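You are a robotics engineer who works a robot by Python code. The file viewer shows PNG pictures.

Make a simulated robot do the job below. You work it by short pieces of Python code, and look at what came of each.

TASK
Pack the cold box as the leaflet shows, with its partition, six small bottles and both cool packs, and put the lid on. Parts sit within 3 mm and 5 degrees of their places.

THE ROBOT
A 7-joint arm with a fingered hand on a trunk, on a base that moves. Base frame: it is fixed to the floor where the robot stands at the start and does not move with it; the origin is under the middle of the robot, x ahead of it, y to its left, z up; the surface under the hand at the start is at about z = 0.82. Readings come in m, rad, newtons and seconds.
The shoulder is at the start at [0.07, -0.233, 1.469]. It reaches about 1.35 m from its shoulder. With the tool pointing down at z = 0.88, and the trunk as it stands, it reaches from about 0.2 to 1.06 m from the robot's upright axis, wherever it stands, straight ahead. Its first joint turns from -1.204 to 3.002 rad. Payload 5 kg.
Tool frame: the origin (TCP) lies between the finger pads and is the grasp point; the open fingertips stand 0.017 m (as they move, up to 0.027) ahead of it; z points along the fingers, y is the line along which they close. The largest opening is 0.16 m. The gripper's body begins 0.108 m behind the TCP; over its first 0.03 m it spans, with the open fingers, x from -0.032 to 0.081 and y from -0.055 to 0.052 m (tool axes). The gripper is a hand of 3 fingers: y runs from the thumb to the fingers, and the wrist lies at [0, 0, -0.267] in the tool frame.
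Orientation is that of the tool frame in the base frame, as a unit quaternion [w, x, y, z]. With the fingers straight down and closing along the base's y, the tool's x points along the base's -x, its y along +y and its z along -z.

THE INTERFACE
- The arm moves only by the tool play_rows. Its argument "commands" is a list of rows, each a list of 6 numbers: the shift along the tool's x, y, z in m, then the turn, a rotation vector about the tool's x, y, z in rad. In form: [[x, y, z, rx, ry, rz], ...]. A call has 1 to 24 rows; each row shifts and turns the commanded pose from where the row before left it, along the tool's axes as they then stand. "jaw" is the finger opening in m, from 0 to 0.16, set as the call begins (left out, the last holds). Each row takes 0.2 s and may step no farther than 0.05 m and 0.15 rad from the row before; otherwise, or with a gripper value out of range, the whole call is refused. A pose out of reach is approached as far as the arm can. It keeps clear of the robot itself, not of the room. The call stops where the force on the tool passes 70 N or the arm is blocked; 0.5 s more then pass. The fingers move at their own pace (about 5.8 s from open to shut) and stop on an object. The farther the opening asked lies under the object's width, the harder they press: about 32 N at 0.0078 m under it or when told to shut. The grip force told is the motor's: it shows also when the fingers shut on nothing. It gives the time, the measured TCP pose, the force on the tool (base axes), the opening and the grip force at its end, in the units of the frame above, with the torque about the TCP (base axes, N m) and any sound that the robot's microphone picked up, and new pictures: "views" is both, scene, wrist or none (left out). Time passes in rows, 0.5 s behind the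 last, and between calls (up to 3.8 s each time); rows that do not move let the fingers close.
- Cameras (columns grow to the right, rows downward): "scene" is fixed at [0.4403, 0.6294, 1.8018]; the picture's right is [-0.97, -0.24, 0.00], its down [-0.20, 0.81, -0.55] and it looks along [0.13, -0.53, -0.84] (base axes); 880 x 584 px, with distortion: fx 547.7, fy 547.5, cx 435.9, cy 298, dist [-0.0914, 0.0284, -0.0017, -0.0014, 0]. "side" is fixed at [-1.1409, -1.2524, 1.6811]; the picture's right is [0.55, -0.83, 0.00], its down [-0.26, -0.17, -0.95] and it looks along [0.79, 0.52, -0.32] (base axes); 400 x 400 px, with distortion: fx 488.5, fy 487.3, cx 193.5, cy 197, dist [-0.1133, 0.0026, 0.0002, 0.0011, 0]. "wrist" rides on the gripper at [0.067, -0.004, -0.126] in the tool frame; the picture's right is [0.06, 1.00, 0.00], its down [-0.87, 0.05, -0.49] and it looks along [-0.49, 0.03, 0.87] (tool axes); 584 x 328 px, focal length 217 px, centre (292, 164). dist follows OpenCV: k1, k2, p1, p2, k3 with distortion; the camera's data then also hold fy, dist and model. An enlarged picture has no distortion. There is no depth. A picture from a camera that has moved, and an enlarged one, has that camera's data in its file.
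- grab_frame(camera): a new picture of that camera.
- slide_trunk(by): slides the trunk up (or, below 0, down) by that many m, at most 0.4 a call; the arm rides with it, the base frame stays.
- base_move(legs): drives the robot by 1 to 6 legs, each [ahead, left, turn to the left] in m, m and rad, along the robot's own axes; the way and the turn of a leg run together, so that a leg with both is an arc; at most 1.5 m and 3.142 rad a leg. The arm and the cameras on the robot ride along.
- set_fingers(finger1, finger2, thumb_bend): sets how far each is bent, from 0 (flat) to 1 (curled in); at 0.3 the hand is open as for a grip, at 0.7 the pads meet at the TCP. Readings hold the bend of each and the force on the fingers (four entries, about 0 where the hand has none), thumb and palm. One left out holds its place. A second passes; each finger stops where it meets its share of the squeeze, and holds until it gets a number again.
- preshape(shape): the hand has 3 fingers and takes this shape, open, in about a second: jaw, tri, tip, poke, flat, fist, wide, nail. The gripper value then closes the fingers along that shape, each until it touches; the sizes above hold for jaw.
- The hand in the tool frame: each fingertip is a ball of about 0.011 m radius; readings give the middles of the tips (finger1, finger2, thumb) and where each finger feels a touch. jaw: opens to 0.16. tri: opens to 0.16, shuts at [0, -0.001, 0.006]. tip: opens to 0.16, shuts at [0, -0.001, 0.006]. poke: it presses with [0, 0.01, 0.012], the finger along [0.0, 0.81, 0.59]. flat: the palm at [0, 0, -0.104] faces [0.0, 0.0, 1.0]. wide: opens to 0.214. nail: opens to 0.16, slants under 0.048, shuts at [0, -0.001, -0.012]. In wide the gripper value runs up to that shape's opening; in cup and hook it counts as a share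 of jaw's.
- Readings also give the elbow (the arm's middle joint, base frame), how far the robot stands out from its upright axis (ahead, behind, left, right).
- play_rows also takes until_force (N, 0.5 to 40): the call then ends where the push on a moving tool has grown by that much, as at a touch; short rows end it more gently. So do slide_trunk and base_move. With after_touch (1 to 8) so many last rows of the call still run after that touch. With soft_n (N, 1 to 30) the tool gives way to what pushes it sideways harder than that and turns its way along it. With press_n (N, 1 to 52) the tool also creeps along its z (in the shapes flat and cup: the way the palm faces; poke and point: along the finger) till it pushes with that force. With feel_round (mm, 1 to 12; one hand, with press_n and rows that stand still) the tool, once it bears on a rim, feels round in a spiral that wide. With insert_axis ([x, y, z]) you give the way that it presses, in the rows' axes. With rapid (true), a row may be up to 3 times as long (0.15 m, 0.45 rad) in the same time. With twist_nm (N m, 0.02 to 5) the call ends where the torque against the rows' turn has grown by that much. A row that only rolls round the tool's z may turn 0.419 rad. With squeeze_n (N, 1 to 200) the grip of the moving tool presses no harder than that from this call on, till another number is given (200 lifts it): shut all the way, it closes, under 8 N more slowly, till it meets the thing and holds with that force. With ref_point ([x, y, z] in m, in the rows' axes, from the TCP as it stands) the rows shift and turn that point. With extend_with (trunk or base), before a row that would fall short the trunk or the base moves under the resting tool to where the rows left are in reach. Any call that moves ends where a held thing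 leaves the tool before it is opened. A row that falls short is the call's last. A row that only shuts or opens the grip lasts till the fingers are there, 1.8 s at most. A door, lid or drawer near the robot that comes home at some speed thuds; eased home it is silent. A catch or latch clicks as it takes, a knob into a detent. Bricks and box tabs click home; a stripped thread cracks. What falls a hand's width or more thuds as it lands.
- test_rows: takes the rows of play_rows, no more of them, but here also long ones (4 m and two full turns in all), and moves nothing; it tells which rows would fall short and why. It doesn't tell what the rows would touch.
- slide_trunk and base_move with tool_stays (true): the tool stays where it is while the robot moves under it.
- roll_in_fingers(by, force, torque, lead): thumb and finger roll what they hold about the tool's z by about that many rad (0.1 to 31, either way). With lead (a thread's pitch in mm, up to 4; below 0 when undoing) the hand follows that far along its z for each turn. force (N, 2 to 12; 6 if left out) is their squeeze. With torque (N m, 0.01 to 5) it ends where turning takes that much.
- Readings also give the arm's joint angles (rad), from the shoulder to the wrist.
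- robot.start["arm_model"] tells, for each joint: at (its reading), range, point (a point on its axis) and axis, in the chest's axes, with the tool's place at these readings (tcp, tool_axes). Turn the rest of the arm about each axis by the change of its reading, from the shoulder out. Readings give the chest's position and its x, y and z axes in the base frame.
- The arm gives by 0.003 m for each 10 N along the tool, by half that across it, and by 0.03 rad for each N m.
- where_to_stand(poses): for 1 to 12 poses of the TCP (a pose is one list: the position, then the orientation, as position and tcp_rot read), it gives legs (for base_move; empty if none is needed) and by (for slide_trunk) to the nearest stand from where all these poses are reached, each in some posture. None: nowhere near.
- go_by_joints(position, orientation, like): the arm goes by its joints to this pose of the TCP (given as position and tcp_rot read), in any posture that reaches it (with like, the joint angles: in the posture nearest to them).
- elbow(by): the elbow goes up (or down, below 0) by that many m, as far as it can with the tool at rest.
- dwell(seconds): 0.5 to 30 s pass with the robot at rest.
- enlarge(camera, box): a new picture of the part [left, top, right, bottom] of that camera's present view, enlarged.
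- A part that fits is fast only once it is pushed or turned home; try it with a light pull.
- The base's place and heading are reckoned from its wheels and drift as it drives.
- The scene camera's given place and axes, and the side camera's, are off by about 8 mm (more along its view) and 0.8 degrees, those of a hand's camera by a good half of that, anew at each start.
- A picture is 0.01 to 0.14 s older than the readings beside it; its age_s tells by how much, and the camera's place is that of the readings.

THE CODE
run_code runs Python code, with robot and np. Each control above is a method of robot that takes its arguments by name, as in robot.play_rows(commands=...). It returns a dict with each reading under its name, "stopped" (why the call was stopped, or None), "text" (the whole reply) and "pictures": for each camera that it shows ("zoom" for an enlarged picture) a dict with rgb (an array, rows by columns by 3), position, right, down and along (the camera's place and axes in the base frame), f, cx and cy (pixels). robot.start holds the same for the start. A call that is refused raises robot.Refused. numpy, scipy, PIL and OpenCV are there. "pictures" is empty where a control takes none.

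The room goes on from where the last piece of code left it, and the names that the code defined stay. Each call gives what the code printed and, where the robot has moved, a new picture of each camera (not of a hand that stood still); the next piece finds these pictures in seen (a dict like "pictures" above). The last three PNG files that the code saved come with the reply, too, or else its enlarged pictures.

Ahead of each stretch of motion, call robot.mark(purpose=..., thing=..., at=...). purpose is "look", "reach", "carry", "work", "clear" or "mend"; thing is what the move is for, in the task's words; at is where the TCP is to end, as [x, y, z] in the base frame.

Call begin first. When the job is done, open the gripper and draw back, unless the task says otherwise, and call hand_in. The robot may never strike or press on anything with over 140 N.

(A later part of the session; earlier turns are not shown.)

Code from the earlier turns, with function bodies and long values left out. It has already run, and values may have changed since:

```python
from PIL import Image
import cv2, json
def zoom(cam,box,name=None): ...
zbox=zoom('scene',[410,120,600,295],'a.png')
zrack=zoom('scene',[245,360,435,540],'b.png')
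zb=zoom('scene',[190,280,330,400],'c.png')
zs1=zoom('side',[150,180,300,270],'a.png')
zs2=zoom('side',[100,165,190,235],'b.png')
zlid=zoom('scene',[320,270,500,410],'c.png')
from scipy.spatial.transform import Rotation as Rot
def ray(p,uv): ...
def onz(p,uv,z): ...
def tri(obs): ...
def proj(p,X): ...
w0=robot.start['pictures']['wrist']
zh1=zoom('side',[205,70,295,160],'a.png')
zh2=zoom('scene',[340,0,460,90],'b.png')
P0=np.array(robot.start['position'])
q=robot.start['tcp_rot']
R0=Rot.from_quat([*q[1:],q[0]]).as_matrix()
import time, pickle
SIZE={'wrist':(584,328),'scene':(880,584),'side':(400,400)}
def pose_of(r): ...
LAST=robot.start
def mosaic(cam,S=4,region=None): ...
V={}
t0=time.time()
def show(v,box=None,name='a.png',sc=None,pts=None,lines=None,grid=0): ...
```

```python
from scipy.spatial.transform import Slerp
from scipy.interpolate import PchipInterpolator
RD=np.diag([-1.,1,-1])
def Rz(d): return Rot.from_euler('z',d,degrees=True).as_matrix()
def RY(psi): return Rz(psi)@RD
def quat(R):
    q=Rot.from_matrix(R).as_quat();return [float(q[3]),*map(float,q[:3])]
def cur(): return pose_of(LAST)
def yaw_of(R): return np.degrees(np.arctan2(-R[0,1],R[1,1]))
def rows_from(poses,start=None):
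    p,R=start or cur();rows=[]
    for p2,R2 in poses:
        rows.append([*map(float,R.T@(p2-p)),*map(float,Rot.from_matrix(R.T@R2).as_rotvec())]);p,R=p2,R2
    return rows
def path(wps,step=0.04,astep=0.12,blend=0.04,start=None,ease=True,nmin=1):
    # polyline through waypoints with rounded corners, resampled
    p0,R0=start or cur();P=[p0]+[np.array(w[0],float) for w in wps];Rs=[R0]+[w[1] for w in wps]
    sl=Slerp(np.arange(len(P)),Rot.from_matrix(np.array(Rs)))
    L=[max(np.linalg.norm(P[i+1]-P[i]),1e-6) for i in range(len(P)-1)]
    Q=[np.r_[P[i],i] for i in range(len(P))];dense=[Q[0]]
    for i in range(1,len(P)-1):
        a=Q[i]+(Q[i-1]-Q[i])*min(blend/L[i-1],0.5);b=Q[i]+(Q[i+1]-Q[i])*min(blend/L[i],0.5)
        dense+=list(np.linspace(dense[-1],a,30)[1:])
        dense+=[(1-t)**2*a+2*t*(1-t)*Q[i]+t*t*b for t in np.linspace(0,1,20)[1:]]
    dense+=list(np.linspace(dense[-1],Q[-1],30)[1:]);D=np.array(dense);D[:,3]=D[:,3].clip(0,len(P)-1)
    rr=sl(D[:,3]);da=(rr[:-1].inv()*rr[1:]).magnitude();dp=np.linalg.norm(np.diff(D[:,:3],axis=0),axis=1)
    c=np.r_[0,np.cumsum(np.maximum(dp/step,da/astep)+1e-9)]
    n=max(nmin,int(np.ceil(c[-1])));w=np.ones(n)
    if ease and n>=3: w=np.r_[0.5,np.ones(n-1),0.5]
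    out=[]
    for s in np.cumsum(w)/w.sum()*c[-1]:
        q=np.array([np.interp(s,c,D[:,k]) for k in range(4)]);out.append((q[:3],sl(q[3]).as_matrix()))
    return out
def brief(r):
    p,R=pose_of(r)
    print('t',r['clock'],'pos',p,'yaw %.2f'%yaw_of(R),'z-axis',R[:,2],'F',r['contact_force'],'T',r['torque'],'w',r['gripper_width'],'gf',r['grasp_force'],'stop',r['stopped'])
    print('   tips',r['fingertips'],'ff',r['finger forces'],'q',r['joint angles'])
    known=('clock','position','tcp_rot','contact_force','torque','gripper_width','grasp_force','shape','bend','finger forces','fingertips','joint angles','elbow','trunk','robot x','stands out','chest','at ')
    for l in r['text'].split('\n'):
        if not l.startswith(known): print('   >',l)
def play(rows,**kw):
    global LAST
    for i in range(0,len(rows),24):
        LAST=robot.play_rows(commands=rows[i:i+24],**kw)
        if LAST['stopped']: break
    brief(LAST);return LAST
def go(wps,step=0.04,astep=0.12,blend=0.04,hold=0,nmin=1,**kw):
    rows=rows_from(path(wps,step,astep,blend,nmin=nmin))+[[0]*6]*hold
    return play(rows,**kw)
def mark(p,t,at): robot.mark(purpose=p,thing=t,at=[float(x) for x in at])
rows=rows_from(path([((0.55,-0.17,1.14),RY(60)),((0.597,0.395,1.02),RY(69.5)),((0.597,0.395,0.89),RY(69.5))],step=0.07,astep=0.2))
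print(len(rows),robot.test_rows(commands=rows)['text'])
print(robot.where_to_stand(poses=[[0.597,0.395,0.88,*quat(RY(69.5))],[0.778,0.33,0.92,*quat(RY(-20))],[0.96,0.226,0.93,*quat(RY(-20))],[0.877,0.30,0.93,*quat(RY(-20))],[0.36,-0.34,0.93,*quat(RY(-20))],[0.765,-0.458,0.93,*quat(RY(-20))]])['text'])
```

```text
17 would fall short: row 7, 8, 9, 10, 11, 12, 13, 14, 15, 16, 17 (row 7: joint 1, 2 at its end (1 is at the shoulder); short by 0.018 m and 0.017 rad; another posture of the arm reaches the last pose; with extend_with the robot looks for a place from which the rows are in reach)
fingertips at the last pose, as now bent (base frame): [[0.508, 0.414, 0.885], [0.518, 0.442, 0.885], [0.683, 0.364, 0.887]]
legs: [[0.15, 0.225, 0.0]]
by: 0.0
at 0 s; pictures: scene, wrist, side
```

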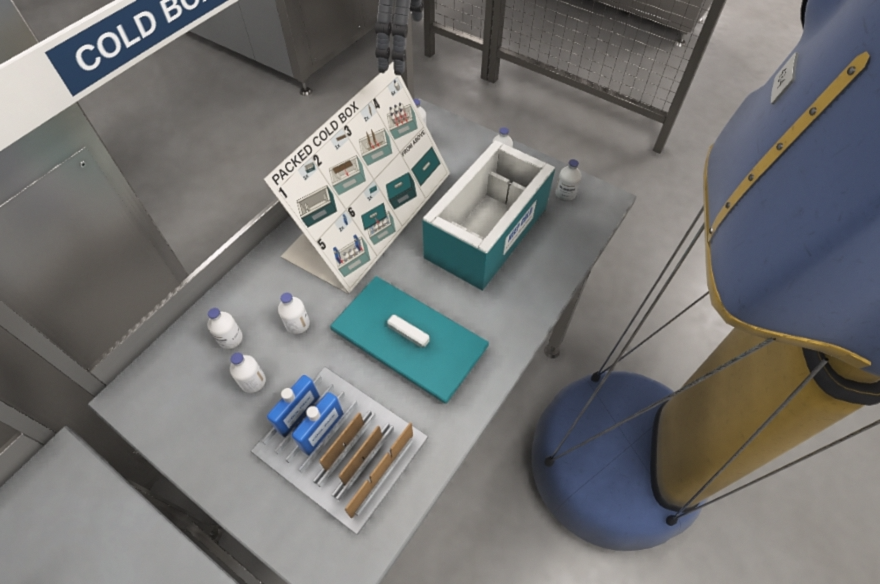

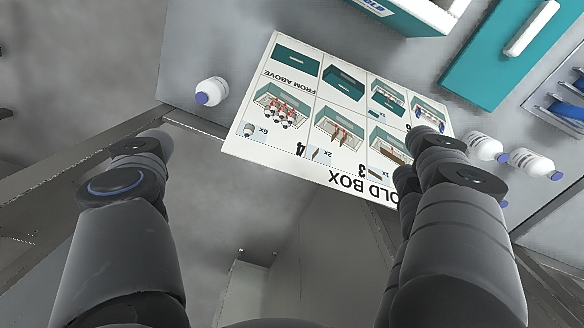

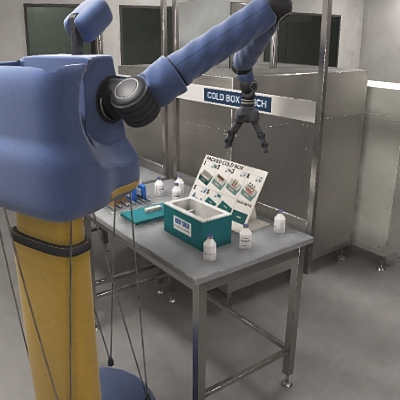

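```python
from scipy.optimize import least_squares, minimize
AM=robot.start['arm_model'];QA=np.array(AM['at']);QR=np.array(AM['range']);AP=np.array(AM['point']);AX=np.array(AM['axis']);AX/=np.linalg.norm(AX,axis=1)[:,None]
def rod(a,t):
    K=np.array([[0,-a[2],a[1]],[a[2],0,-a[0]],[-a[1],a[0],0]]);return np.eye(3)+np.sin(t)*K+(1-np.cos(t))*K@K
TA=np.array(AM['tool_axes']).T
def fk(q):
    R=np.eye(3);t=np.zeros(3);pts=[];axs=[]
    for i in range(7):
        pts.append(R@AP[i]+t);axs.append(R@AX[i])
        Ri=rod(AX[i],q[i]-QA[i]);t=t+R@(AP[i]-Ri@AP[i]);R=R@Ri
    return R@np.array(AM['tcp'])+t,R@TA,np.array(pts),np.array(axs)
CP=np.array(robot.start['chest position']);CA=np.array(robot.start['chest axes']).T
p,R,pts,axs=fk(robot.start['joint angles']);print(CP+CA@p,CA@R,CP+pts@CA.T)
print('zero',fk(np.zeros(7))[2:])
def ik(p,R,q,it=60,k0=0.05):
    q=np.array(q,float)
    for i in range(it):
        a,Ra,pts,axs=fk(q);e=np.r_[p-a,Rot.from_matrix(R@Ra.T).as_rotvec()]
        J=np.vstack([np.cross(axs,a-pts).T,axs.T]);Ji=J.T@np.linalg.inv(J@J.T+1e-4*np.eye(6))
        g=np.exp(-(q-QR[:,0])/0.2)-np.exp(-(QR[:,1]-q)/0.2)
        dq=Ji@e+(np.eye(7)-np.linalg.pinv(J)@J)@g/(np.abs(g).max()+0.02)*(0.15 if i<it-8 else 0)
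        q=(q+dq*min(1,0.4/(np.abs(dq).max()+1e-9))).clip(QR[:,0],QR[:,1])
    return q,np.linalg.norm(e),np.minimum(q-QR[:,0],QR[:,1]-q).min()
sc=robot.start['pictures']['scene']
print('table corners',[onz(sc,uv,.83) for uv in [(635,196),(380,583),(89,404)]])
print('leaflet',tri([(V['s0'],np.array([165,318])*2.8),(V['d0'],np.array([553,307])*1.26)]),tri([(V['s0'],np.array([398,103])*2.8),(V['d0'],np.array([850,389])*1.26)]),[onz(V['s0'],np.array(uv)*2.8,.835) for uv in [(320,521),(500,309),(197,459)]])
print('sign',tri([(sc,(45,54)),(V['d0'],np.array([543,0])*1.26)]),tri([(sc,(73,97)),(V['d0'],np.array([543,50])*1.26)]))
TG={'long':(0.597,0.395,0.89,69.5),'longH':(0.597,0.395,1.06,69.5),'pack':(0.778,0.33,0.93,-20),'E':(0.96,0.226,0.93,-20),'EH':(0.96,0.226,1.1,-20),'F':(0.877,0.30,0.93,-20),'A':(0.36,-0.34,0.93,-20),'AH':(0.36,-0.34,1.1,-20),'C':(0.765,-0.458,0.93,-20),'box':(0.52,-0.17,0.90,69.5),'boxH':(0.49,-0.17,1.1,-20)}
def evalstand(bx,by,h,dz,verb=False):
    C=np.array([bx,by,1.4688+dz])+Rz(h)@np.array([0.009,0,0]);out=[]
    for k,(x,y,z,psi) in TG.items():
        q,e,m=ik(Rz(h).T@(np.array([x,y,z])-C),Rz(h).T@RY(psi),QA)
        out.append(m if e<2e-3 else -e)
        if verb: print(k,q.round(2),round(e,4),round(m,2),C+Rz(h)@fk(q)[2][3])
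    return np.array(out)
for s in [(0,0,0,0),(0.1,0.2,0,0),(0.1,0.25,0,0),(0.15,0.3,0,0),(0,0,25,0),(0,0,35,0),(0.05,0.1,20,0),(0.08,0.2,10,0),(0.1,0.25,0,0.06)]:
    print(s,evalstand(*s).round(2))
```

```text
[ 0.7347 -0.3013  1.2062] [[-1.     -0.0004  0.0038]
 [-0.0004  1.     -0.0021]
 [-0.0038 -0.0021 -1.    ]] [[ 0.0693 -0.1453  1.4694]
 [ 0.0693 -0.2333  1.4694]
 [ 0.169  -0.3298  1.565 ]
 [ 0.4319 -0.5374  1.7742]
 [ 0.6988 -0.2847  1.559 ]
 [ 0.7336 -0.3008  1.473 ]
 [ 0.7338 -0.3009  1.418 ]]
zero (array([[ 0.0636, -0.1392,  0.0014],
       [ 0.0636, -0.2272,  0.0018],
       [ 0.0644, -0.2279, -0.1667],
       [ 0.1037, -0.2296, -0.5596],
       [ 0.0679, -0.2313, -0.984 ],
       [ 0.0683, -0.2317, -1.0782],
       [ 0.0686, -0.2319, -1.1332]]), array([[ 0.    , -1.    ,  0.0041],
       [-1.    ,  0.    , -0.0043],
       [ 0.0044, -0.0041, -1.    ],
       [-0.0001, -1.    ,  0.0042],
       [-1.    ,  0.0001, -0.0044],
       [-0.0001, -1.    ,  0.0042],
       [ 0.0044, -0.0042, -1.    ]]))
table corners [array([ 0.1901, -0.3902,  0.83  ]), array([0.5474, 0.5705, 0.83  ]), array([1.1856, 0.4172, 0.83  ])]
leaflet (array([0.9052, 0.0213, 1.1063]), [0.0018, 0.0018]) (array([ 0.784 , -0.3791,  1.1042]), [0.0004, 0.0004]) [array([0.7735, 0.0485, 0.835 ]), array([ 0.646 , -0.3463,  0.835 ]), array([ 0.9513, -0.0025,  0.835 ])]
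sign (array([1.0766, 0.1433, 1.4071]), [0.0051, 0.0051]) (array([1.0738, 0.1438, 1.348 ]), [0.0001, 0.0001])
(0, 0, 0, 0) [-1.06 -0.94 -0.93 -0.9  -0.81 -0.94  0.01 -0.22 -0.02 -0.22  0.03]
(0.1, 0.2, 0, 0) [-0.82 -0.65 -0.63 -0.57 -0.44 -0.62  0.1  -0.07  0.12  0.01 -0.12]
(0.1, 0.25, 0, 0) [-0.74 -0.57 -0.56 -0.51 -0.37 -0.55  0.18  0.03  0.12  0.08 -0.06]
(0.15, 0.3, 0, 0) [-0.7  -0.52 -0.48 -0.41 -0.25 -0.46  0.22  0.08  0.2   0.17 -0.08]
(0, 0, 25, 0) [-0.64 -0.49 -0.49 -0.45 -0.3  -0.49 -0.08 -0.67  0.58  0.01 -0.17]
(0, 0, 35, 0) [-0.47 -0.29 -0.31 -0.26 -0.05 -0.3  -0.16 -0.72  0.68  0.09 -0.28]
(0.05, 0.1, 20, 0) [-0.61 -0.44 -0.43 -0.37 -0.2  -0.42 -0.   -0.68  0.64  0.08 -0.22]
(0.08, 0.2, 10, 0) [-0.65 -0.48 -0.46 -0.4  -0.24 -0.45  0.11 -0.6   0.33  0.14 -0.14]
(0.1, 0.25, 0, 0.06) [-0.81 -0.62 -0.62 -0.58 -0.41 -0.61  0.25  0.07 -0.01 -0.08 -0.01]
at 0 s; pictures: none, as the robot has not moved
```

```python
def ikm(p,R,q0,branch):
    lo,hi=QR[:,0].copy(),QR[:,1].copy()
    if branch=='up': lo[1]=1.57
    else: hi[1]=1.57
    lo[3]=0.3
    def ce(x):
        a,Ra,pts,axs=fk(x[:7]);return np.r_[a-p,Rot.from_matrix(Ra@R.T).as_rotvec()]
    def cj(x):
        a,Ra,pts,axs=fk(x[:7]);return np.c_[np.vstack([np.cross(axs,a-pts).T,axs.T]),np.zeros(6)]
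    A=np.r_[np.c_[np.eye(7),-np.ones(7)],np.c_[-np.eye(7),-np.ones(7)]];b=np.r_[-lo,hi]
    s=minimize(lambda x:-x[7],np.r_[q0,0],jac=lambda x:-np.eye(8)[7],method='SLSQP',constraints=[dict(type='eq',fun=ce,jac=cj),dict(type='ineq',fun=lambda x:A@x+b,jac=lambda x:A)],options=dict(maxiter=40,ftol=1e-4))
    return s.x[:7],(s.x[7] if np.linalg.norm(ce(s.x))<2e-3 else -9)
def evalstand(bx,by,h,dz,branch,verb=False):
    C=np.array([bx,by,1.4688+dz])+Rz(h)@np.array([0.009,0,0]);out=[]
    for k,(x,y,z,psi) in TG.items():
        q,m=ikm(Rz(h).T@(np.array([x,y,z])-C),Rz(h).T@RY(psi),QA if branch=='up' else np.array([1.5,0.5,-1.7,1.4,-0.9,0.1,0.5]),branch)
        out.append(m)
        if verb: print(k,q.round(2),round(m,2),C+Rz(h)@fk(q)[2][3])
    return np.array(out)
print(list(TG))
for br,ss in (('up',[(-0.12,0.19,50,0),(-0.12,0.1,60,0),(-0.15,0.05,70,0),(-0.1,0.3,35,0),(-0.15,0.2,50,0),(-0.15,0.15,60,0),(-0.15,0.15,60,0.07),(-0.15,0.15,75,0)]),('n',[(0,0,0,0),(0,0,0,-0.1),(0,0.1,0,0),(0,0.2,0,0),(0,0.3,0,0),(-0.03,0.25,0,0)])):
    for s in ss: print(br,s,evalstand(*s,br).round(2))
```

```text
['long', 'longH', 'pack', 'E', 'EH', 'F', 'A', 'AH', 'C', 'box', 'boxH']
up (-0.12, 0.19, 50, 0) [ 0.03  0.29  0.12 -0.    0.31  0.05 -1.89 -1.77 -8.32 -2.46 -1.69]
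up (-0.12, 0.1, 60, 0) [ 0.06  0.35  0.16  0.06  0.43  0.1  -9.   -1.67 -2.73 -1.84 -1.62]
up (-0.15, 0.05, 70, 0) [ 0.13  0.5   0.28  0.14  0.5   0.19 -9.   -1.68 -3.04 -5.64 -1.65]
up (-0.1, 0.3, 35, 0) [ -0.03   0.18   0.04  -0.07   0.17  -0.01 -11.04  -1.88   0.1   -2.25  -0.6 ]
up (-0.15, 0.2, 50, 0) [ 0.04  0.31  0.1  -0.05  0.27  0.03 -9.   -1.82 -3.66 -2.93 -7.8 ]
up (-0.15, 0.15, 60, 0) [ 0.1   0.45  0.21  0.05  0.44  0.13 -1.91 -1.85 -8.44 -3.89 -1.72]
up (-0.15, 0.15, 60, 0.07) [-0.06  0.32  0.03 -0.14  0.3  -0.05 -2.01 -1.83 -5.95 -3.83 -1.82]
up (-0.15, 0.15, 75, 0) [ 0.45  0.38 -0.16  0.4   0.5   0.47 -2.08 -1.89 -3.06 -3.65 -1.79]
n (0, 0, 0, 0) [ 0.09  0.1   0.13 -0.    0.06  0.02 -1.67 -0.21  0.4   0.31  0.05]
n (0, 0, 0, -0.1) [ 0.09  0.11  0.15  0.04  0.06  0.08 -0.12 -1.33  0.33  0.2   0.03]
n (0, 0.1, 0, 0) [ 0.24  0.25  0.3   0.25  0.28  0.26 -1.49 -1.32  0.4   0.31  0.05]
n (0, 0.2, 0, 0) [ 0.38  0.39  0.44  0.39  0.35  0.41 -1.32 -1.25  0.39  0.34  0.1 ]
n (0, 0.3, 0, 0) [ 0.44  0.47  0.44  0.4   0.35  0.42 -3.41 -1.28  0.39  0.32  0.11]
n (-0.03, 0.25, 0, 0) [ 0.44  0.46  0.43  0.38  0.33  0.41 -1.33 -1.81  0.39  0.4   0.19]
at 0 s; pictures: none, as the robot has not moved
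```

```python
S0=np.array([0.0636,-0.2272,0.0018]);UA=np.array([0.0377,0,-0.5616]);FA=np.array([-0.0377,0,-0.4243])
T0=fk(np.zeros(7))[1].round(1);print(T0)
ex,ey,ez=np.eye(3)
q4s=np.linspace(0.16,3.2,400);WW=np.array([UA+rod(-ey,q)@FA for q in q4s]);DD=np.linalg.norm(WW,axis=1);XX=np.array([w@(rod(-ey,q)@ex) for w,q in zip(WW,q4s)])
def allik(p,R,n=72):
    W6=p-R[:,2]*0.267;sol=[];q6=np.linspace(-2.2,2.2,200)
    for q7 in np.linspace(-np.pi,np.pi,n,endpoint=False):
        R6=R@T0.T@rod(-ez,q7).T
        x5=np.outer(np.cos(q6),R6[:,0])-np.outer(np.sin(q6),R6[:,2]);z5=np.outer(np.sin(q6),R6[:,0])+np.outer(np.cos(q6),R6[:,2])
        W=W6+0.0942*z5-S0;d=np.linalg.norm(W,axis=1)
        f=(W*x5).sum(1)-np.interp(d,DD[::-1],XX[::-1]);f[d>DD[0]]=np.nan
        for i in np.where(f[:-1]*f[1:]<0)[0]:
            a=q6[i]-f[i]*(q6[i+1]-q6[i])/(f[i+1]-f[i]);R5=R6@rod(-ey,a).T;w=W6+0.0942*R5[:,2]-S0
            q4=np.interp(np.linalg.norm(w),DD[::-1],q4s[::-1]);w4=rod(-ey,q4).T@UA+FA;w5=R5.T@w
            q5=np.arctan2(w5[2],w5[1])-np.arctan2(w4[2],w4[1]);q5=(q5+np.pi)%(2*np.pi)-np.pi
            R3=R5@rod(-ex,q5).T@rod(-ey,q4).T
            e=-Rot.from_matrix(R3).as_euler('YXZ')
            for k,ee in enumerate((e,np.array([e[0]+np.pi,np.pi-e[1],e[2]+np.pi]))):
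                q=np.array([(ee[0]+2.23)%(2*np.pi)-2.23,ee[1],(ee[2]+np.pi)%(2*np.pi)-np.pi,q4,q5,a,q7])
                sol.append(np.r_[q,k,np.minimum(q-QR[:,0],QR[:,1]-q)[:6].min()])
    return np.array(sol).reshape(-1,9)
def evalstand(bx,by,h,dz,br,verb=False,TG=TG):
    C=np.array([bx,by,1.4688+dz])+Rz(h)@np.array([0.009,0,0]);out=[]
    for k,(x,y,z,psi) in TG.items():
        s=allik(Rz(h).T@(np.array([x,y,z])-C),Rz(h).T@RY(psi));s=s[s[:,7]==br]
        if br==0: s=s[s[:,2]<0.3]
        if not len(s): out.append(-9);continue
        b=s[s[:,8].argmax()];out.append(b[8])
        if verb: print(k,b.round(2),C+Rz(h)@fk(b[:7])[2][3],C+Rz(h)@fk(b[:7])[0])
    return np.array(out)
evalstand(-0.03,0.25,0,0,0,True)
print(list(TG))
for br,ss in ((1,[(-0.12,0.19,50,0),(-0.12,0.1,60,0),(-0.15,0.05,70,0),(-0.1,0.3,35,-0.1),(-0.15,0.2,50,-0.1),(-0.15,0.15,60,0),(-0.15,0.15,60,-0.1),(-0.15,0.15,75,0),(-0.15,0.15,75,-0.1),(-0.2,0.1,80,-0.1)]),(0,[(0,0,0,0),(0,0,0,-0.1),(0,0.1,0,0),(0,0.2,0,0),(0,0.3,0,0),(-0.03,0.25,0,0),(-0.05,0.3,0,0),(-0.05,0.3,0,0.06),(-0.1,0.25,20,0)])):
    for s in ss: print(br,s,evalstand(*s,br).round(2))
```

```text
[[ 0.  1.  0.]
 [ 1. -0. -0.]
 [-0.  0. -1.]]
long [ 1.59  0.05 -2.09  1.72 -1.05 -0.06  0.44  0.    0.41] [0.6054 0.0256 1.4651] [0.5995 0.3926 0.8913]
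longH [ 1.98  0.01 -2.18  1.88 -0.88  0.22  0.61  0.    0.38] [0.5656 0.05   1.6766] [0.5987 0.3933 1.0613]
pack [ 1.63  0.11 -2.09  1.4  -1.07  0.14  1.66  0.    0.4 ] [ 0.6042 -0.0086  1.4894] [0.7803 0.3277 0.9324]
E [ 1.57  0.04 -2.18  0.82 -1.1   0.4   1.22  0.    0.37] [0.605  0.0305 1.4493] [0.9623 0.2237 0.9336]
EH [ 1.81  0.07 -2.25  0.98 -1.13  0.56  1.31  0.    0.32] [0.5938 0.0147 1.5842] [0.9615 0.2244 1.1036]
F [ 1.63  0.05 -2.18  1.12 -1.03  0.31  1.48  0.    0.38] [0.6052 0.0243 1.4848] [0.8793 0.2977 0.933 ]
C [ 1.59  1.01 -2.06  1.14 -1.13  0.2   0.52  0.    0.33] [ 0.3705 -0.4345  1.4612] [ 0.7673 -0.4602  0.9355]
box [ 1.59  1.15 -2.12  2.08 -1.1  -0.24 -0.35  0.    0.37] [ 0.2994 -0.4779  1.4589] [ 0.5224 -0.1723  0.9032]
boxH [ 2.5   0.97 -2.86  2.32 -0.93  0.07  1.4   0.   -0.29] [ 0.2654 -0.4336  1.7131] [ 0.4915 -0.1715  1.103 ]
['long', 'longH', 'pack', 'E', 'EH', 'F', 'A', 'AH', 'C', 'box', 'boxH']
1 (-0.12, 0.19, 50, 0) [0.02 0.19 0.12 0.   0.31 0.06 0.37 0.25 0.68 0.38 0.17]
1 (-0.12, 0.1, 60, 0) [0.06 0.3  0.17 0.07 0.43 0.11 0.27 0.13 0.68 0.32 0.08]
1 (-0.15, 0.05, 70, 0) [0.14 0.44 0.29 0.15 0.54 0.2  0.26 0.15 0.61 0.34 0.12]
1 (-0.1, 0.3, 35, -0.1) [0.04 0.14 0.17 0.1  0.23 0.11 0.33 0.11 0.68 0.38 0.1 ]
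1 (-0.15, 0.2, 50, -0.1) [0.2  0.28 0.27 0.16 0.33 0.22 0.33 0.13 0.6  0.35 0.05]
1 (-0.15, 0.15, 60, 0) [0.11 0.44 0.21 0.06 0.45 0.13 0.39 0.26 0.75 0.4  0.14]
1 (-0.15, 0.15, 60, -0.1) [ 0.29  0.39  0.45  0.31  0.42  0.37  0.3   0.24  0.65  0.3  -0.04]
1 (-0.15, 0.15, 75, 0) [ 0.52  0.37  0.66  0.76  0.58  0.73  0.1  -0.03  0.32  0.47  0.27]
1 (-0.15, 0.15, 75, -0.1) [ 0.43  0.34  0.56  0.67  0.5   0.62 -0.07 -0.1   0.26  0.38  0.25]
1 (-0.2, 0.1, 80, -0.1) [ 0.55  0.44  0.63  0.71  0.53  0.63 -0.03 -0.05  0.25  0.43  0.21]
0 (0, 0, 0, 0) [ 0.09  0.09  0.13  0.07  0.06  0.03 -9.   -0.18  0.35  0.3  -9.  ]
0 (0, 0, 0, -0.1) [ 0.08  0.09  0.13  0.05  0.05  0.08 -0.29 -0.31  0.25  0.19 -9.  ]
0 (0, 0.1, 0, 0) [ 0.21  0.24  0.29  0.24  0.28  0.26 -0.31 -9.    0.33  0.21 -9.  ]
0 (0, 0.2, 0, 0) [ 0.36  0.34  0.41  0.36  0.33  0.39 -9.   -9.    0.31  0.07 -1.46]
0 (0, 0.3, 0, 0) [ 0.34  0.43  0.36  0.34  0.3   0.4  -9.   -9.    0.32  0.22 -1.22]
0 (-0.03, 0.25, 0, 0) [ 0.41  0.38  0.4   0.37  0.32  0.38 -9.   -9.    0.33  0.37 -0.29]
0 (-0.05, 0.3, 0, 0) [ 0.37  0.4   0.36  0.36  0.3   0.41 -9.   -9.    0.37  0.2   0.14]
0 (-0.05, 0.3, 0, 0.06) [ 0.38  0.35  0.42  0.35  0.31  0.37  0.21 -9.    0.43  0.42 -0.08]
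0 (-0.1, 0.25, 20, 0) [ 0.41  0.36  0.4   0.37  0.24  0.33 -9.   -9.    0.31 -0.15 -9.  ]
at 0 s; pictures: none, as the robot has not moved
```

```python
TG={'long':(0.597,0.395,0.88,69.5),'longH':(0.597,0.395,1.04,69.5),'E':(0.96,0.226,0.93,-20),'A':(0.36,-0.34,0.93,-20),'AH':(0.36,-0.34,1.09,-20),'C':(0.765,-0.458,0.93,-20),'box':(0.52,-0.17,0.90,69.5),'boxH':(0.49,-0.17,1.09,-20),'boxH2':(0.51,-0.11,1.09,-20)}
res=[]
for bx in (-0.12,-0.18,-0.24,-0.3):
  for by in (0.0,0.08,0.16):
    for h in (55,62,70):
        m=evalstand(bx,by,h,0,1,TG=TG);res.append((m.min(),bx,by,h,m.round(2)))
print(list(TG))
for r in sorted(res,key=lambda r:-r[0])[:16]: print(r)
```

```text
['long', 'longH', 'E', 'A', 'AH', 'C', 'box', 'boxH', 'boxH2']
(np.float64(0.10913326563231607), -0.12, 0.16, 62, array([0.11, 0.36, 0.2 , 0.2 , 0.19, 0.67, 0.37, 0.16, 0.13]))
(np.float64(0.10494701097426251), -0.18, 0.08, 70, array([0.15, 0.5 , 0.1 , 0.38, 0.25, 0.48, 0.41, 0.21, 0.15]))
(np.float64(0.037075572720860706), -0.18, 0.16, 62, array([0.12, 0.47, 0.04, 0.46, 0.34, 0.65, 0.46, 0.22, 0.16]))
(np.float64(0.03578623024398864), -0.12, 0.08, 62, array([0.04, 0.25, 0.08, 0.25, 0.12, 0.69, 0.3 , 0.07, 0.06]))
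(np.float64(0.030999053275758026), -0.12, 0.16, 55, array([0.03, 0.3 , 0.05, 0.34, 0.22, 0.7 , 0.36, 0.13, 0.12]))
(np.float64(0.0036657373863691056), -0.18, 0.16, 70, array([0.31, 0.46, 0.28, 0.  , 0.1 , 0.36, 0.5 , 0.29, 0.24]))
(np.float64(-0.0228961484855823), -0.18, 0.0, 70, array([ 0.06,  0.36, -0.02,  0.25,  0.11,  0.72,  0.36,  0.13,  0.14]))
(np.float64(-0.02334562261784967), -0.24, 0.16, 70, array([ 0.31,  0.57, -0.02,  0.15,  0.29,  0.35,  0.6 ,  0.35,  0.27]))
(np.float64(-0.0246509869751379), -0.12, 0.08, 70, array([ 0.14,  0.43,  0.32, -0.02,  0.04,  0.53,  0.32,  0.1 ,  0.08]))
(np.float64(-0.050131177074625555), -0.18, 0.08, 62, array([ 0.05,  0.31, -0.05,  0.32,  0.19,  0.72,  0.4 ,  0.16,  0.19]))
(np.float64(-0.0724280227585603), -0.12, 0.16, 70, array([ 0.28,  0.34,  0.67, -0.07, -0.02,  0.29,  0.4 ,  0.2 ,  0.16]))
(np.float64(-0.07287144080276597), -0.18, 0.16, 55, array([ 0.04,  0.28, -0.07,  0.41,  0.29,  0.74,  0.46,  0.21,  0.23]))
(np.float64(-0.1258527391601909), -0.24, 0.08, 70, array([ 0.14,  0.48, -0.13,  0.45,  0.32,  0.39,  0.52,  0.24,  0.17]))
(np.float64(-0.13262349899616233), -0.18, 0.0, 62, array([-0.01,  0.23, -0.13,  0.21,  0.  ,  0.64,  0.36,  0.13,  0.14]))
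(np.float64(-0.13520913539803914), -0.18, 0.08, 55, array([-0.01,  0.16, -0.14,  0.29,  0.15,  0.68,  0.4 ,  0.17,  0.18]))
(np.float64(-0.1558905659862848), -0.24, 0.16, 62, array([ 0.11,  0.47, -0.16,  0.53,  0.4 ,  0.56,  0.54,  0.2 ,  0.22]))
at 0 s; pictures: none, as the robot has not moved
```

```python
def vtest(stand,wps):
    bx,by,h,dz=stand;b0=np.array([-0.0032,-0.0056,0])
    W=[(Rz(h).T@(np.array(w[:3])-np.array([bx,by,dz]))+b0,RY(w[3]-h)) for w in wps]
    t=robot.test_rows(commands=rows_from(W))['text'].split('\n')[0];return t[:170]
trips={'long':[(0.597,0.395,1.0,69.5),(0.597,0.395,0.88,69.5),(0.597,0.395,1.04,69.5),(0.52,-0.17,1.04,69.5),(0.52,-0.17,0.89,69.5)],
'E':[(0.52,-0.17,1.05,-20),(0.7,0.15,1.05,-20),(0.96,0.226,1.02,-20),(0.96,0.226,0.93,-20),(0.96,0.226,1.08,-20),(0.7,0.15,1.09,-20),(0.51,-0.11,1.09,-20),(0.51,-0.11,0.95,-20)],
'F':[(0.52,-0.17,1.05,-20),(0.7,0.15,1.05,-20),(0.877,0.30,1.02,-20),(0.877,0.30,0.93,-20),(0.877,0.30,1.08,-20),(0.7,0.15,1.09,-20),(0.49,-0.17,1.09,-20),(0.49,-0.17,0.95,-20)],
'A':[(0.52,-0.17,1.05,-20),(0.36,-0.34,1.02,-20),(0.36,-0.34,0.93,-20),(0.36,-0.34,1.09,-20),(0.475,-0.215,1.09,-20),(0.475,-0.215,0.95,-20)],
'C':[(0.52,-0.17,1.05,-20),(0.6,-0.45,1.03,-20),(0.765,-0.458,1.0,-20),(0.765,-0.458,0.93,-20),(0.6,-0.45,1.09,-20),(0.53,-0.23,1.09,-20)]}
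for s in [(-0.16,0.14,65,0),(-0.16,0.14,65,-0.05),(-0.15,0.2,60,0),(-0.13,0.25,55,0),(-0.12,0.3,50,0),(-0.1,0.35,45,0),(-0.1,0.35,45,-0.05)]:
    print(s,evalstand(*s,1,TG=TG).round(2))
    for k,w in trips.items(): print('   ',k,vtest(s,w))
```

```text
(-0.16, 0.14, 65, 0) [0.14 0.46 0.14 0.26 0.21 0.55 0.42 0.21 0.15]
    long every row is in reach
    E would fall short: row 6, 7, 8 (row 6: joint 3, 5 at its end (1 is at the shoulder); short by 0.235 m and 0.0 rad; another posture of the arm reaches the last pose; with e
    F would fall short: row 6, 7, 8 (row 6: joint 3, 5 at its end (1 is at the shoulder); short by 0.203 m and 0.0 rad; another posture of the arm reaches the last pose; with e
    A every row is in reach
    C every row is in reach
(-0.16, 0.14, 65, -0.05) [0.27 0.44 0.29 0.37 0.2  0.5  0.37 0.12 0.1 ]
    long every row is in reach
    E every row is in reach
    F every row is in reach
    A every row is in reach
    C every row is in reach
(-0.15, 0.2, 60, 0) [0.13 0.37 0.13 0.45 0.28 0.64 0.45 0.24 0.15]
    long every row is in reach
    E would fall short: row 6, 7, 8 (row 6: joint 3, 5 at its end (1 is at the shoulder); short by 0.219 m and 0.0 rad; another posture of the arm reaches the last pose; with e
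    F would fall short: row 6, 7, 8 (row 6: joint 3, 5 at its end (1 is at the shoulder); short by 0.19 m and 0.0 rad; another posture of the arm reaches the last pose; with ex
    A every row is in reach
    C every row is in reach
(-0.13, 0.25, 55, 0) [0.11 0.36 0.12 0.52 0.37 0.71 0.47 0.22 0.15]
    long every row is in reach
    E would fall short: row 6, 7, 8 (row 6: joint 3, 5 at its end (1 is at the shoulder); short by 0.204 m and 0.0 rad; another posture of the arm reaches the last pose; with e
    F would fall short: row 6, 7, 8 (row 6: joint 3, 5 at its end (1 is at the shoulder); short by 0.172 m and 0.0 rad; another posture of the arm reaches the last pose; with e
    A every row is in reach
    C every row is in reach
(-0.12, 0.3, 50, 0) [0.1  0.32 0.09 0.48 0.46 0.83 0.5  0.21 0.17]
    long every row is in reach
    E would fall short: row 6, 7, 8 (row 6: joint 3, 5 at its end (1 is at the shoulder); short by 0.176 m and 0.0 rad; another posture of the arm reaches the last pose; with e
    F would fall short: row 6, 7, 8 (row 6: joint 3, 5 at its end (1 is at the shoulder); short by 0.15 m and 0.0 rad; another posture of the arm reaches the last pose; with ex
    A every row is in reach
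    C every row is in reach
(-0.1, 0.35, 45, 0) [0.08 0.27 0.08 0.63 0.47 0.83 0.53 0.2  0.2 ]
    long every row is in reach
    E would fall short: row 6, 7, 8 (row 6: joint 3, 5 at its end (1 is at the shoulder); short by 0.155 m and 0.0 rad; another posture of the arm reaches the last pose; with e
    F would fall short: row 6, 7, 8 (row 6: joint 3, 5 at its end (1 is at the shoulder); short by 0.131 m and 0.0 rad; another posture of the arm reaches the last pose; with e
    A every row is in reach
    C every row is in reach
(-0.1, 0.35, 45, -0.05) [0.2  0.25 0.2  0.59 0.41 0.76 0.45 0.15 0.13]
    long every row is in reach
    E every row is in reach
    F every row is in reach
    A every row is in reach
    C every row is in reach
at 0 s; pictures: scene, wrist, side
```

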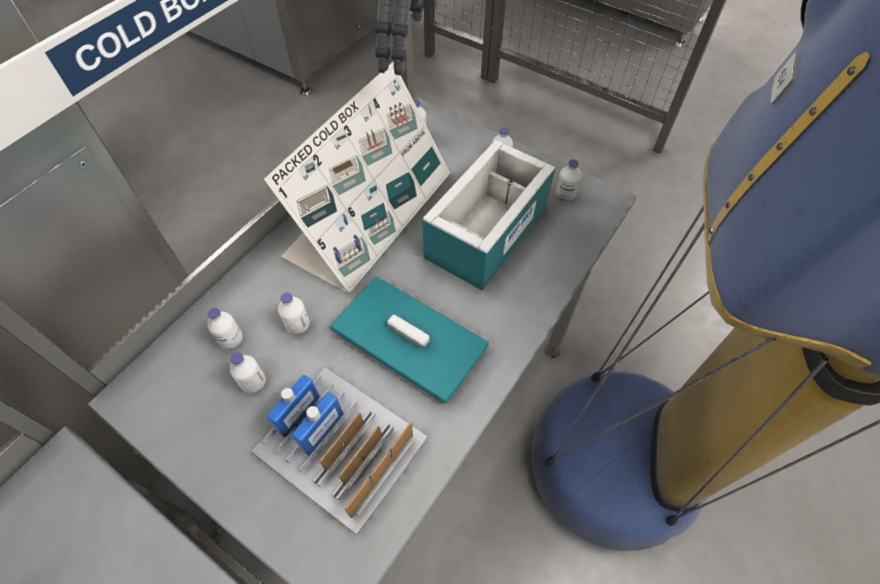

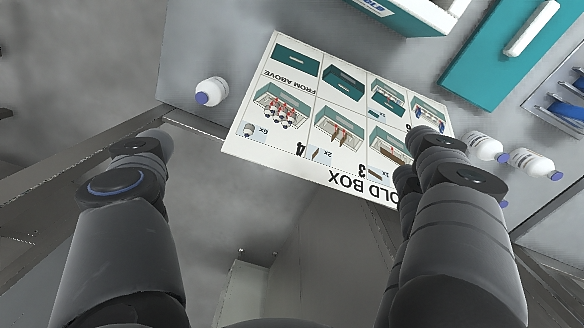

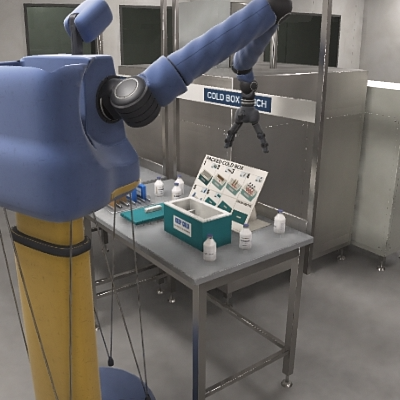

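```python
TG['pack']=(0.778,0.33,0.92,-20);TG['F']=(0.877,0.30,0.93,-20);TG['lidH']=(0.62,0.12,1.03,-20)
res=[]
for bx in (-0.1,-0.15,-0.2):
  for by in (0.18,0.26,0.34):
    for h in (45,52,59):
      for dz in (-0.06,-0.11):
        m=evalstand(bx,by,h,dz,1,TG=TG);res.append((round(m.min(),2),bx,by,h,dz,m.round(2)))
print(list(TG))
for r in sorted(res,key=lambda r:-r[0])[:12]: print(r)
print([onz(sc,uv,0) for uv in [(879,583),(600,583),(400,583),(879,450)]])
```

```text
['long', 'longH', 'E', 'A', 'AH', 'C', 'box', 'boxH', 'boxH2', 'pack', 'F', 'lidH']
(np.float64(0.18), -0.2, 0.34, 59, -0.06, array([0.5 , 0.39, 0.3 , 0.26, 0.18, 0.39, 0.53, 0.36, 0.24, 0.65, 0.53, 0.38]))
(np.float64(0.16), -0.2, 0.34, 59, -0.11, array([0.46, 0.37, 0.44, 0.26, 0.16, 0.35, 0.49, 0.31, 0.17, 0.6 , 0.6 , 0.32]))
(np.float64(0.15), -0.2, 0.26, 59, -0.06, array([0.38, 0.44, 0.19, 0.44, 0.31, 0.3 , 0.47, 0.23, 0.15, 0.48, 0.33, 0.4 ]))
(np.float64(0.14), -0.1, 0.34, 52, -0.06, array([0.32, 0.21, 0.42, 0.38, 0.2 , 0.46, 0.48, 0.2 , 0.14, 0.56, 0.49, 0.26]))
(np.float64(0.14), -0.15, 0.34, 45, -0.11, array([0.3 , 0.35, 0.2 , 0.5 , 0.3 , 0.75, 0.36, 0.14, 0.16, 0.36, 0.29, 0.37]))
(np.float64(0.13), -0.2, 0.34, 52, -0.11, array([0.48, 0.41, 0.21, 0.51, 0.35, 0.47, 0.38, 0.17, 0.13, 0.52, 0.37, 0.4 ]))
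(np.float64(0.12), -0.1, 0.26, 59, -0.06, array([0.34, 0.23, 0.59, 0.14, 0.15, 0.44, 0.39, 0.19, 0.12, 0.58, 0.58, 0.21]))
(np.float64(0.12), -0.1, 0.34, 45, -0.06, array([0.2 , 0.25, 0.21, 0.56, 0.4 , 0.73, 0.43, 0.12, 0.14, 0.32, 0.28, 0.27]))
(np.float64(0.12), -0.15, 0.34, 52, -0.06, array([0.35, 0.31, 0.26, 0.41, 0.31, 0.37, 0.46, 0.24, 0.12, 0.49, 0.37, 0.36]))
(np.float64(0.11), -0.15, 0.34, 59, -0.06, array([0.4 , 0.28, 0.57, 0.11, 0.13, 0.39, 0.56, 0.3 , 0.25, 0.6 , 0.65, 0.36]))
(np.float64(0.1), -0.15, 0.26, 52, -0.06, array([0.2 , 0.38, 0.17, 0.49, 0.33, 0.74, 0.42, 0.11, 0.1 , 0.32, 0.25, 0.33]))
(np.float64(0.1), -0.15, 0.26, 59, -0.06, array([0.38, 0.33, 0.37, 0.3 , 0.23, 0.45, 0.47, 0.24, 0.1 , 0.57, 0.47, 0.33]))
[array([-0.8631,  0.186 ,  0.    ]), array([-0.004 ,  0.3673,  0.    ]), array([0.5808, 0.5056, 0.    ]), array([-0.938, -0.262,  0.   ])]
at 0 s; pictures: none, as the robot has not moved
```

```python
s=(-0.18,0.32,55,-0.06)
print(evalstand(*s,1,TG=TG).round(2))
ok=True
for k,w in trips.items():
    t=vtest(s,w);print(k,t);ok&=t.startswith('every')
th=np.radians(55);W=[]
for f in np.linspace(0.1,1,10):
    a=th*f;d=np.array([[np.sin(a),-(1-np.cos(a))],[1-np.cos(a),np.sin(a)]])/th@np.array([-0.0067,0.3856])
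    W.append((Rz(55*f).T@(P0-np.r_[d,0]),RY(-55*f)))
t=robot.test_rows(commands=rows_from(W))['text'];print(t)
if ok and t.startswith('every'):
    mark('reach','long partition strip',(0.597,0.395,0.89))
    LAST=robot.base_move(legs=[[-0.0067,0.3856,float(th)]],tool_stays=True);print(LAST['text'])
```

```text
[0.4  0.37 0.22 0.49 0.32 0.33 0.48 0.22 0.15 0.51 0.36 0.41]
long every row is in reach
E every row is in reach
F every row is in reach
A every row is in reach
C every row is in reach
every row is in reach
fingertips at the last pose, as now bent (base frame): [[0.071, -1.048, 1.194], [0.088, -1.073, 1.194], [-0.07, -1.164, 1.196]]
clock: 3.3
position: [0.7431, -0.3044, 1.201]
tcp_rot: [0.0, -0.001, 1.0, 0.002]
contact_force: [0.7, 0.5, 0.8]
torque: [-0.06, 0.03, -0.02]
gripper_width: 0.1599
grasp_force: 0.0
shape: jaw
bend: [0.3, 0.3, 0.3]
finger forces: [0.0, 0.1, 0.0, 0.0, 0.0, 0.0]
fingertips: [[0.0153, 0.0899, 0.0058], [-0.0156, 0.0906, 0.006], [0.0006, -0.0921, 0.0055]]
joint angles: [-0.243, 2.005, 0.04, 1.911, -1.211, 0.319, 0.805]
elbow: [0.3794, -0.5092, 1.6906]
trunk travel left (down, up): [-0.859, 0.081]
robot x, y, heading: [-0.024, 0.1352, 0.344]
stands out: [0.634, 0.28, 0.28, 0.846]
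chest position: [-0.0191, 0.1283, 1.4679]
chest axes: [[0.9413, 0.3376, -0.0025], [-0.3376, 0.9413, 0.0057], [0.0043, -0.0045, 1.0]]
cut short: leg 1
at 3 s; pictures: scene, wrist, side
```

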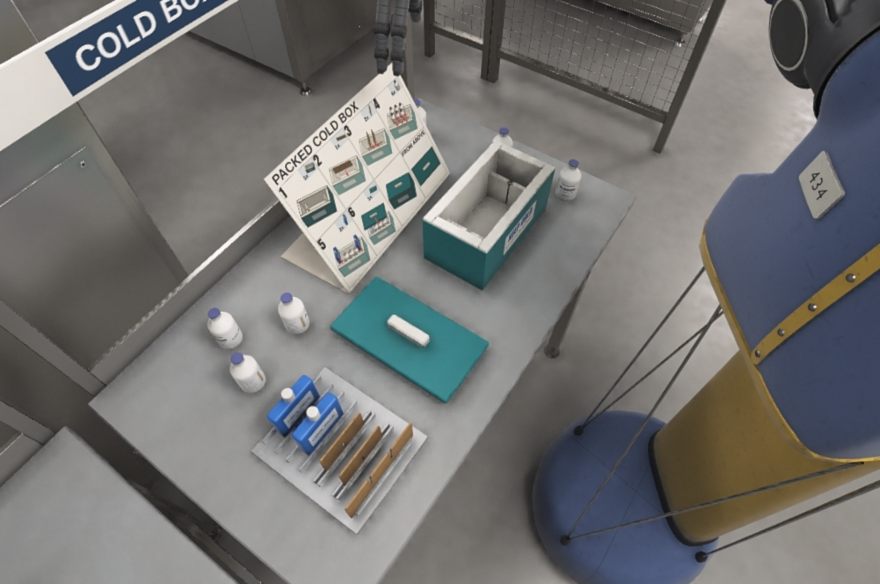

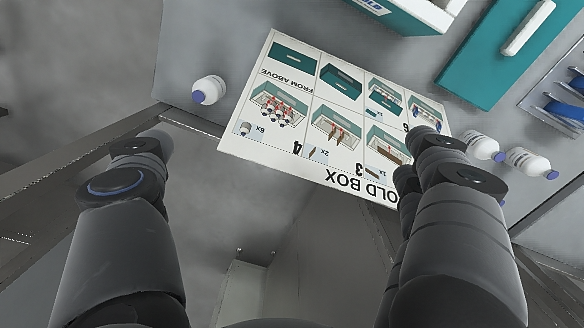

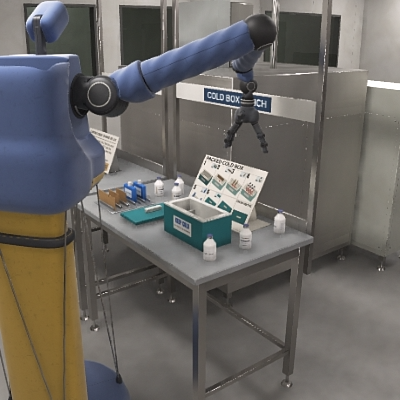

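```python
print(LAST['stopped'])
z=zoom('side',[70,115,140,185]);Image.fromarray(z['rgb']).resize((800,800),Image.LANCZOS).save('a.png')
def evalstand(bx,by,h,dz,br,verb=False,TG=TG):
    C=np.array([bx,by,1.4688+dz])+Rz(h)@np.array([0.009,0,0]);out=[]
    for k,(x,y,z,psi) in TG.items():
        s=allik(Rz(h).T@(np.array([x,y,z])-C),Rz(h).T@RY(psi),n=180);s=s[s[:,7]==br]
        if not len(s): out.append(-9);continue
        s[:,8]=np.minimum(s[:,8],np.abs(s[:,1]-np.pi/2)-0.1)
        b=s[s[:,8].argmax()];out.append(b[8])
        if verb: print(k,b.round(2),C+Rz(h)@fk(b[:7])[2][3])
    return np.array(out)
print(list(TG))
for s in [(-0.18,0.32,55,-0.06),(-0.13,0.30,50,-0.06),(-0.13,0.30,50,-0.09),(-0.13,0.33,45,-0.09),(-0.15,0.27,52,-0.09),(-0.1,0.35,42,-0.09)]:
    print(s,evalstand(*s,1).round(2))
evalstand(-0.13,0.32,48,-0.09,1,True)
```

```text
None
['long', 'longH', 'E', 'A', 'AH', 'C', 'box', 'boxH', 'boxH2', 'pack', 'F', 'lidH']
(-0.18, 0.32, 55, -0.06) [0.39 0.37 0.22 0.28 0.32 0.35 0.45 0.25 0.16 0.44 0.36 0.42]
(-0.13, 0.3, 50, -0.06) [0.24 0.31 0.21 0.39 0.42 0.25 0.43 0.15 0.13 0.36 0.29 0.31]
(-0.13, 0.3, 50, -0.09) [0.31 0.3  0.28 0.41 0.38 0.27 0.37 0.11 0.11 0.42 0.36 0.3 ]
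(-0.13, 0.33, 45, -0.09) [0.25 0.31 0.2  0.44 0.36 0.2  0.38 0.12 0.2  0.35 0.28 0.32]
(-0.15, 0.27, 52, -0.09) [0.3  0.36 0.25 0.43 0.39 0.28 0.37 0.11 0.1  0.41 0.33 0.33]
(-0.1, 0.35, 42, -0.09) [0.23 0.26 0.22 0.43 0.36 0.22 0.38 0.13 0.16 0.33 0.29 0.28]
long [-0.86  2.18  0.17  2.12 -0.71 -0.03  0.49  1.    0.29] [0.6082 0.1173 1.5667]
longH [-0.52  2.05  0.25  2.21 -1.07  0.15  0.49  1.    0.3 ] [0.5637 0.0146 1.5974]
E [-0.9   2.2  -0.11  1.32 -0.53  0.6   1.57  1.    0.26] [0.6123 0.125  1.5593]
A [-0.02  2.13 -2.12  1.98  0.49  0.2   0.98  1.    0.44] [ 0.4445 -0.1188  1.6512]
AH [-0.63  2.16 -2.12  2.01  1.1   0.29  1.12  1.    0.37] [0.5475 0.008  1.6241]
C [ 0.45  1.89 -1.78  1.01 -0.38  0.82  0.84  1.    0.22] [ 0.4462 -0.1935  1.5049]
box [ 0.03  2.19 -1.58  2.06 -0.02  0.13 -0.38  1.    0.37] [ 0.4362 -0.1046  1.6781]
boxH [-0.87  2.46 -1.74  2.17  1.02  0.27  1.36  1.    0.1 ] [0.5782 0.1999 1.6553]
boxH2 [ 1.07  2.43 -1.37  2.22 -1.23  0.21  1.05  1.    0.14] [ 0.1469 -0.3012  1.5796]
pack [-0.74  2.13  0.03  1.79 -0.73  0.25  1.75  1.    0.41] [0.5933 0.076  1.5796]
F [-0.82  2.21 -0.05  1.55 -0.6   0.44  1.68  1.    0.34] [0.6016 0.1212 1.5862]
lidH [ 0.45  2.07 -0.89  2.2  -1.01  0.15  1.54  1.    0.31] [ 0.4061 -0.1808  1.6109]
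at 3 s; pictures: a.png
```

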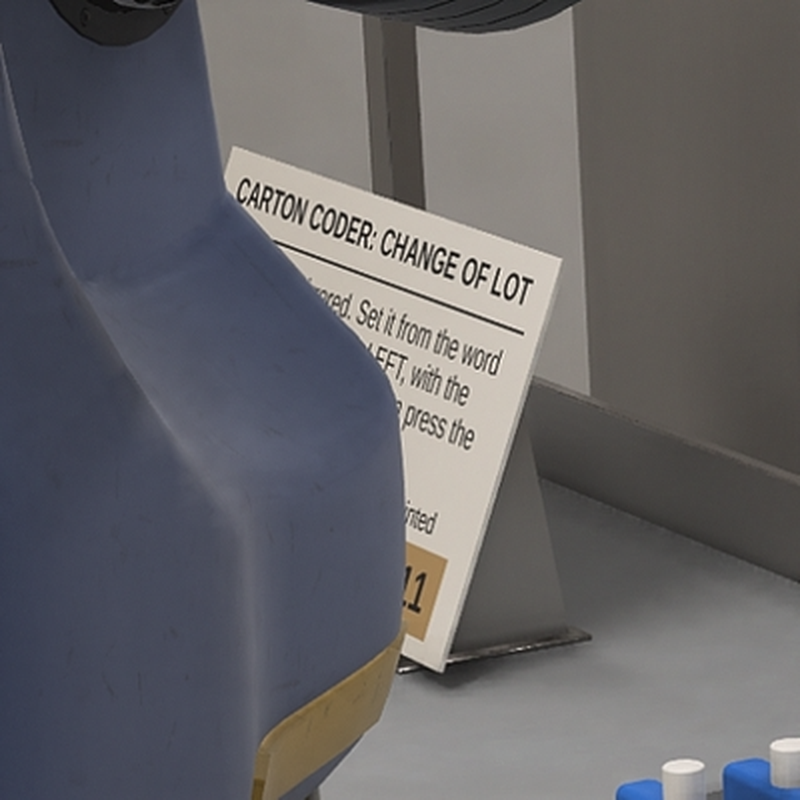

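```python
x,y,h=LAST['robot x, y, heading'];th=np.radians(54)-h
d=Rz(np.degrees(h))[:2,:2].T@(np.array([-0.18,0.32])-[x,y])
a=np.linalg.solve(np.array([[np.sin(th),-(1-np.cos(th))],[1-np.cos(th),np.sin(th)]])/th,d);print(a,th)
mark('reach','long partition strip',(0.597,0.395,0.89))
LAST=robot.base_move(legs=[[float(a[0]),float(a[1]),float(th)]]);brief(LAST)
if cur()[0][1]>0.25:
    LAST=robot.slide_trunk(by=-0.06);print(LAST['text'])
    V['w1']=mosaic('wrist',4);show('w1')
```

```text
[-0.0142  0.2451] 0.598477796076938
t 5.4 pos [0.7036 0.3887 1.1982] yaw 34.69 z-axis [-0.0056  0.0045 -1.    ] F [0.6, 0.1, 0.1] T [-0.01, -0.03, 0.04] w 0.1599 gf 0.0 stop None
   tips [[0.0153, 0.0899, 0.0058], [-0.0156, 0.0906, 0.006], [0.0006, -0.0921, 0.0055]] ff [0.1, 0.0, 0.1, 0.1, 0.0, 0.0] q [-0.243, 2.005, 0.038, 1.909, -1.213, 0.319, 0.803]
clock: 6.8
position: [0.701, 0.393, 1.1412]
tcp_rot: [0.0, -0.298, 0.955, 0.002]
contact_force: [0.8, -0.4, -0.8]
torque: [0.0, 0.01, 0.0]
gripper_width: 0.1599
grasp_force: 0.0
shape: jaw
bend: [0.3, 0.3, 0.3]
finger forces: [0.0, 0.1, 0.0, 0.0, 0.0, 0.1]
fingertips: [[0.0153, 0.0899, 0.0058], [-0.0156, 0.0906, 0.006], [0.0006, -0.0921, 0.0055]]
joint angles: [-0.244, 2.007, 0.04, 1.911, -1.213, 0.319, 0.805]
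elbow: [0.519, 0.0183, 1.6356]
trunk travel left (down, up): [-0.799, 0.141]
robot x, y, heading: [-0.1789, 0.3208, 0.95]
stands out: [0.633, 0.28, 0.28, 0.846]
chest position: [-0.1703, 0.3161, 1.408]
chest axes: [[0.5836, 0.812, -0.0025], [-0.812, 0.5836, 0.0061], [0.0064, -0.0015, 1.0]]
a.png origin 0 0 scale 0.5993150684931506
at 7 s; pictures: scene, wrist, side, a.png
```

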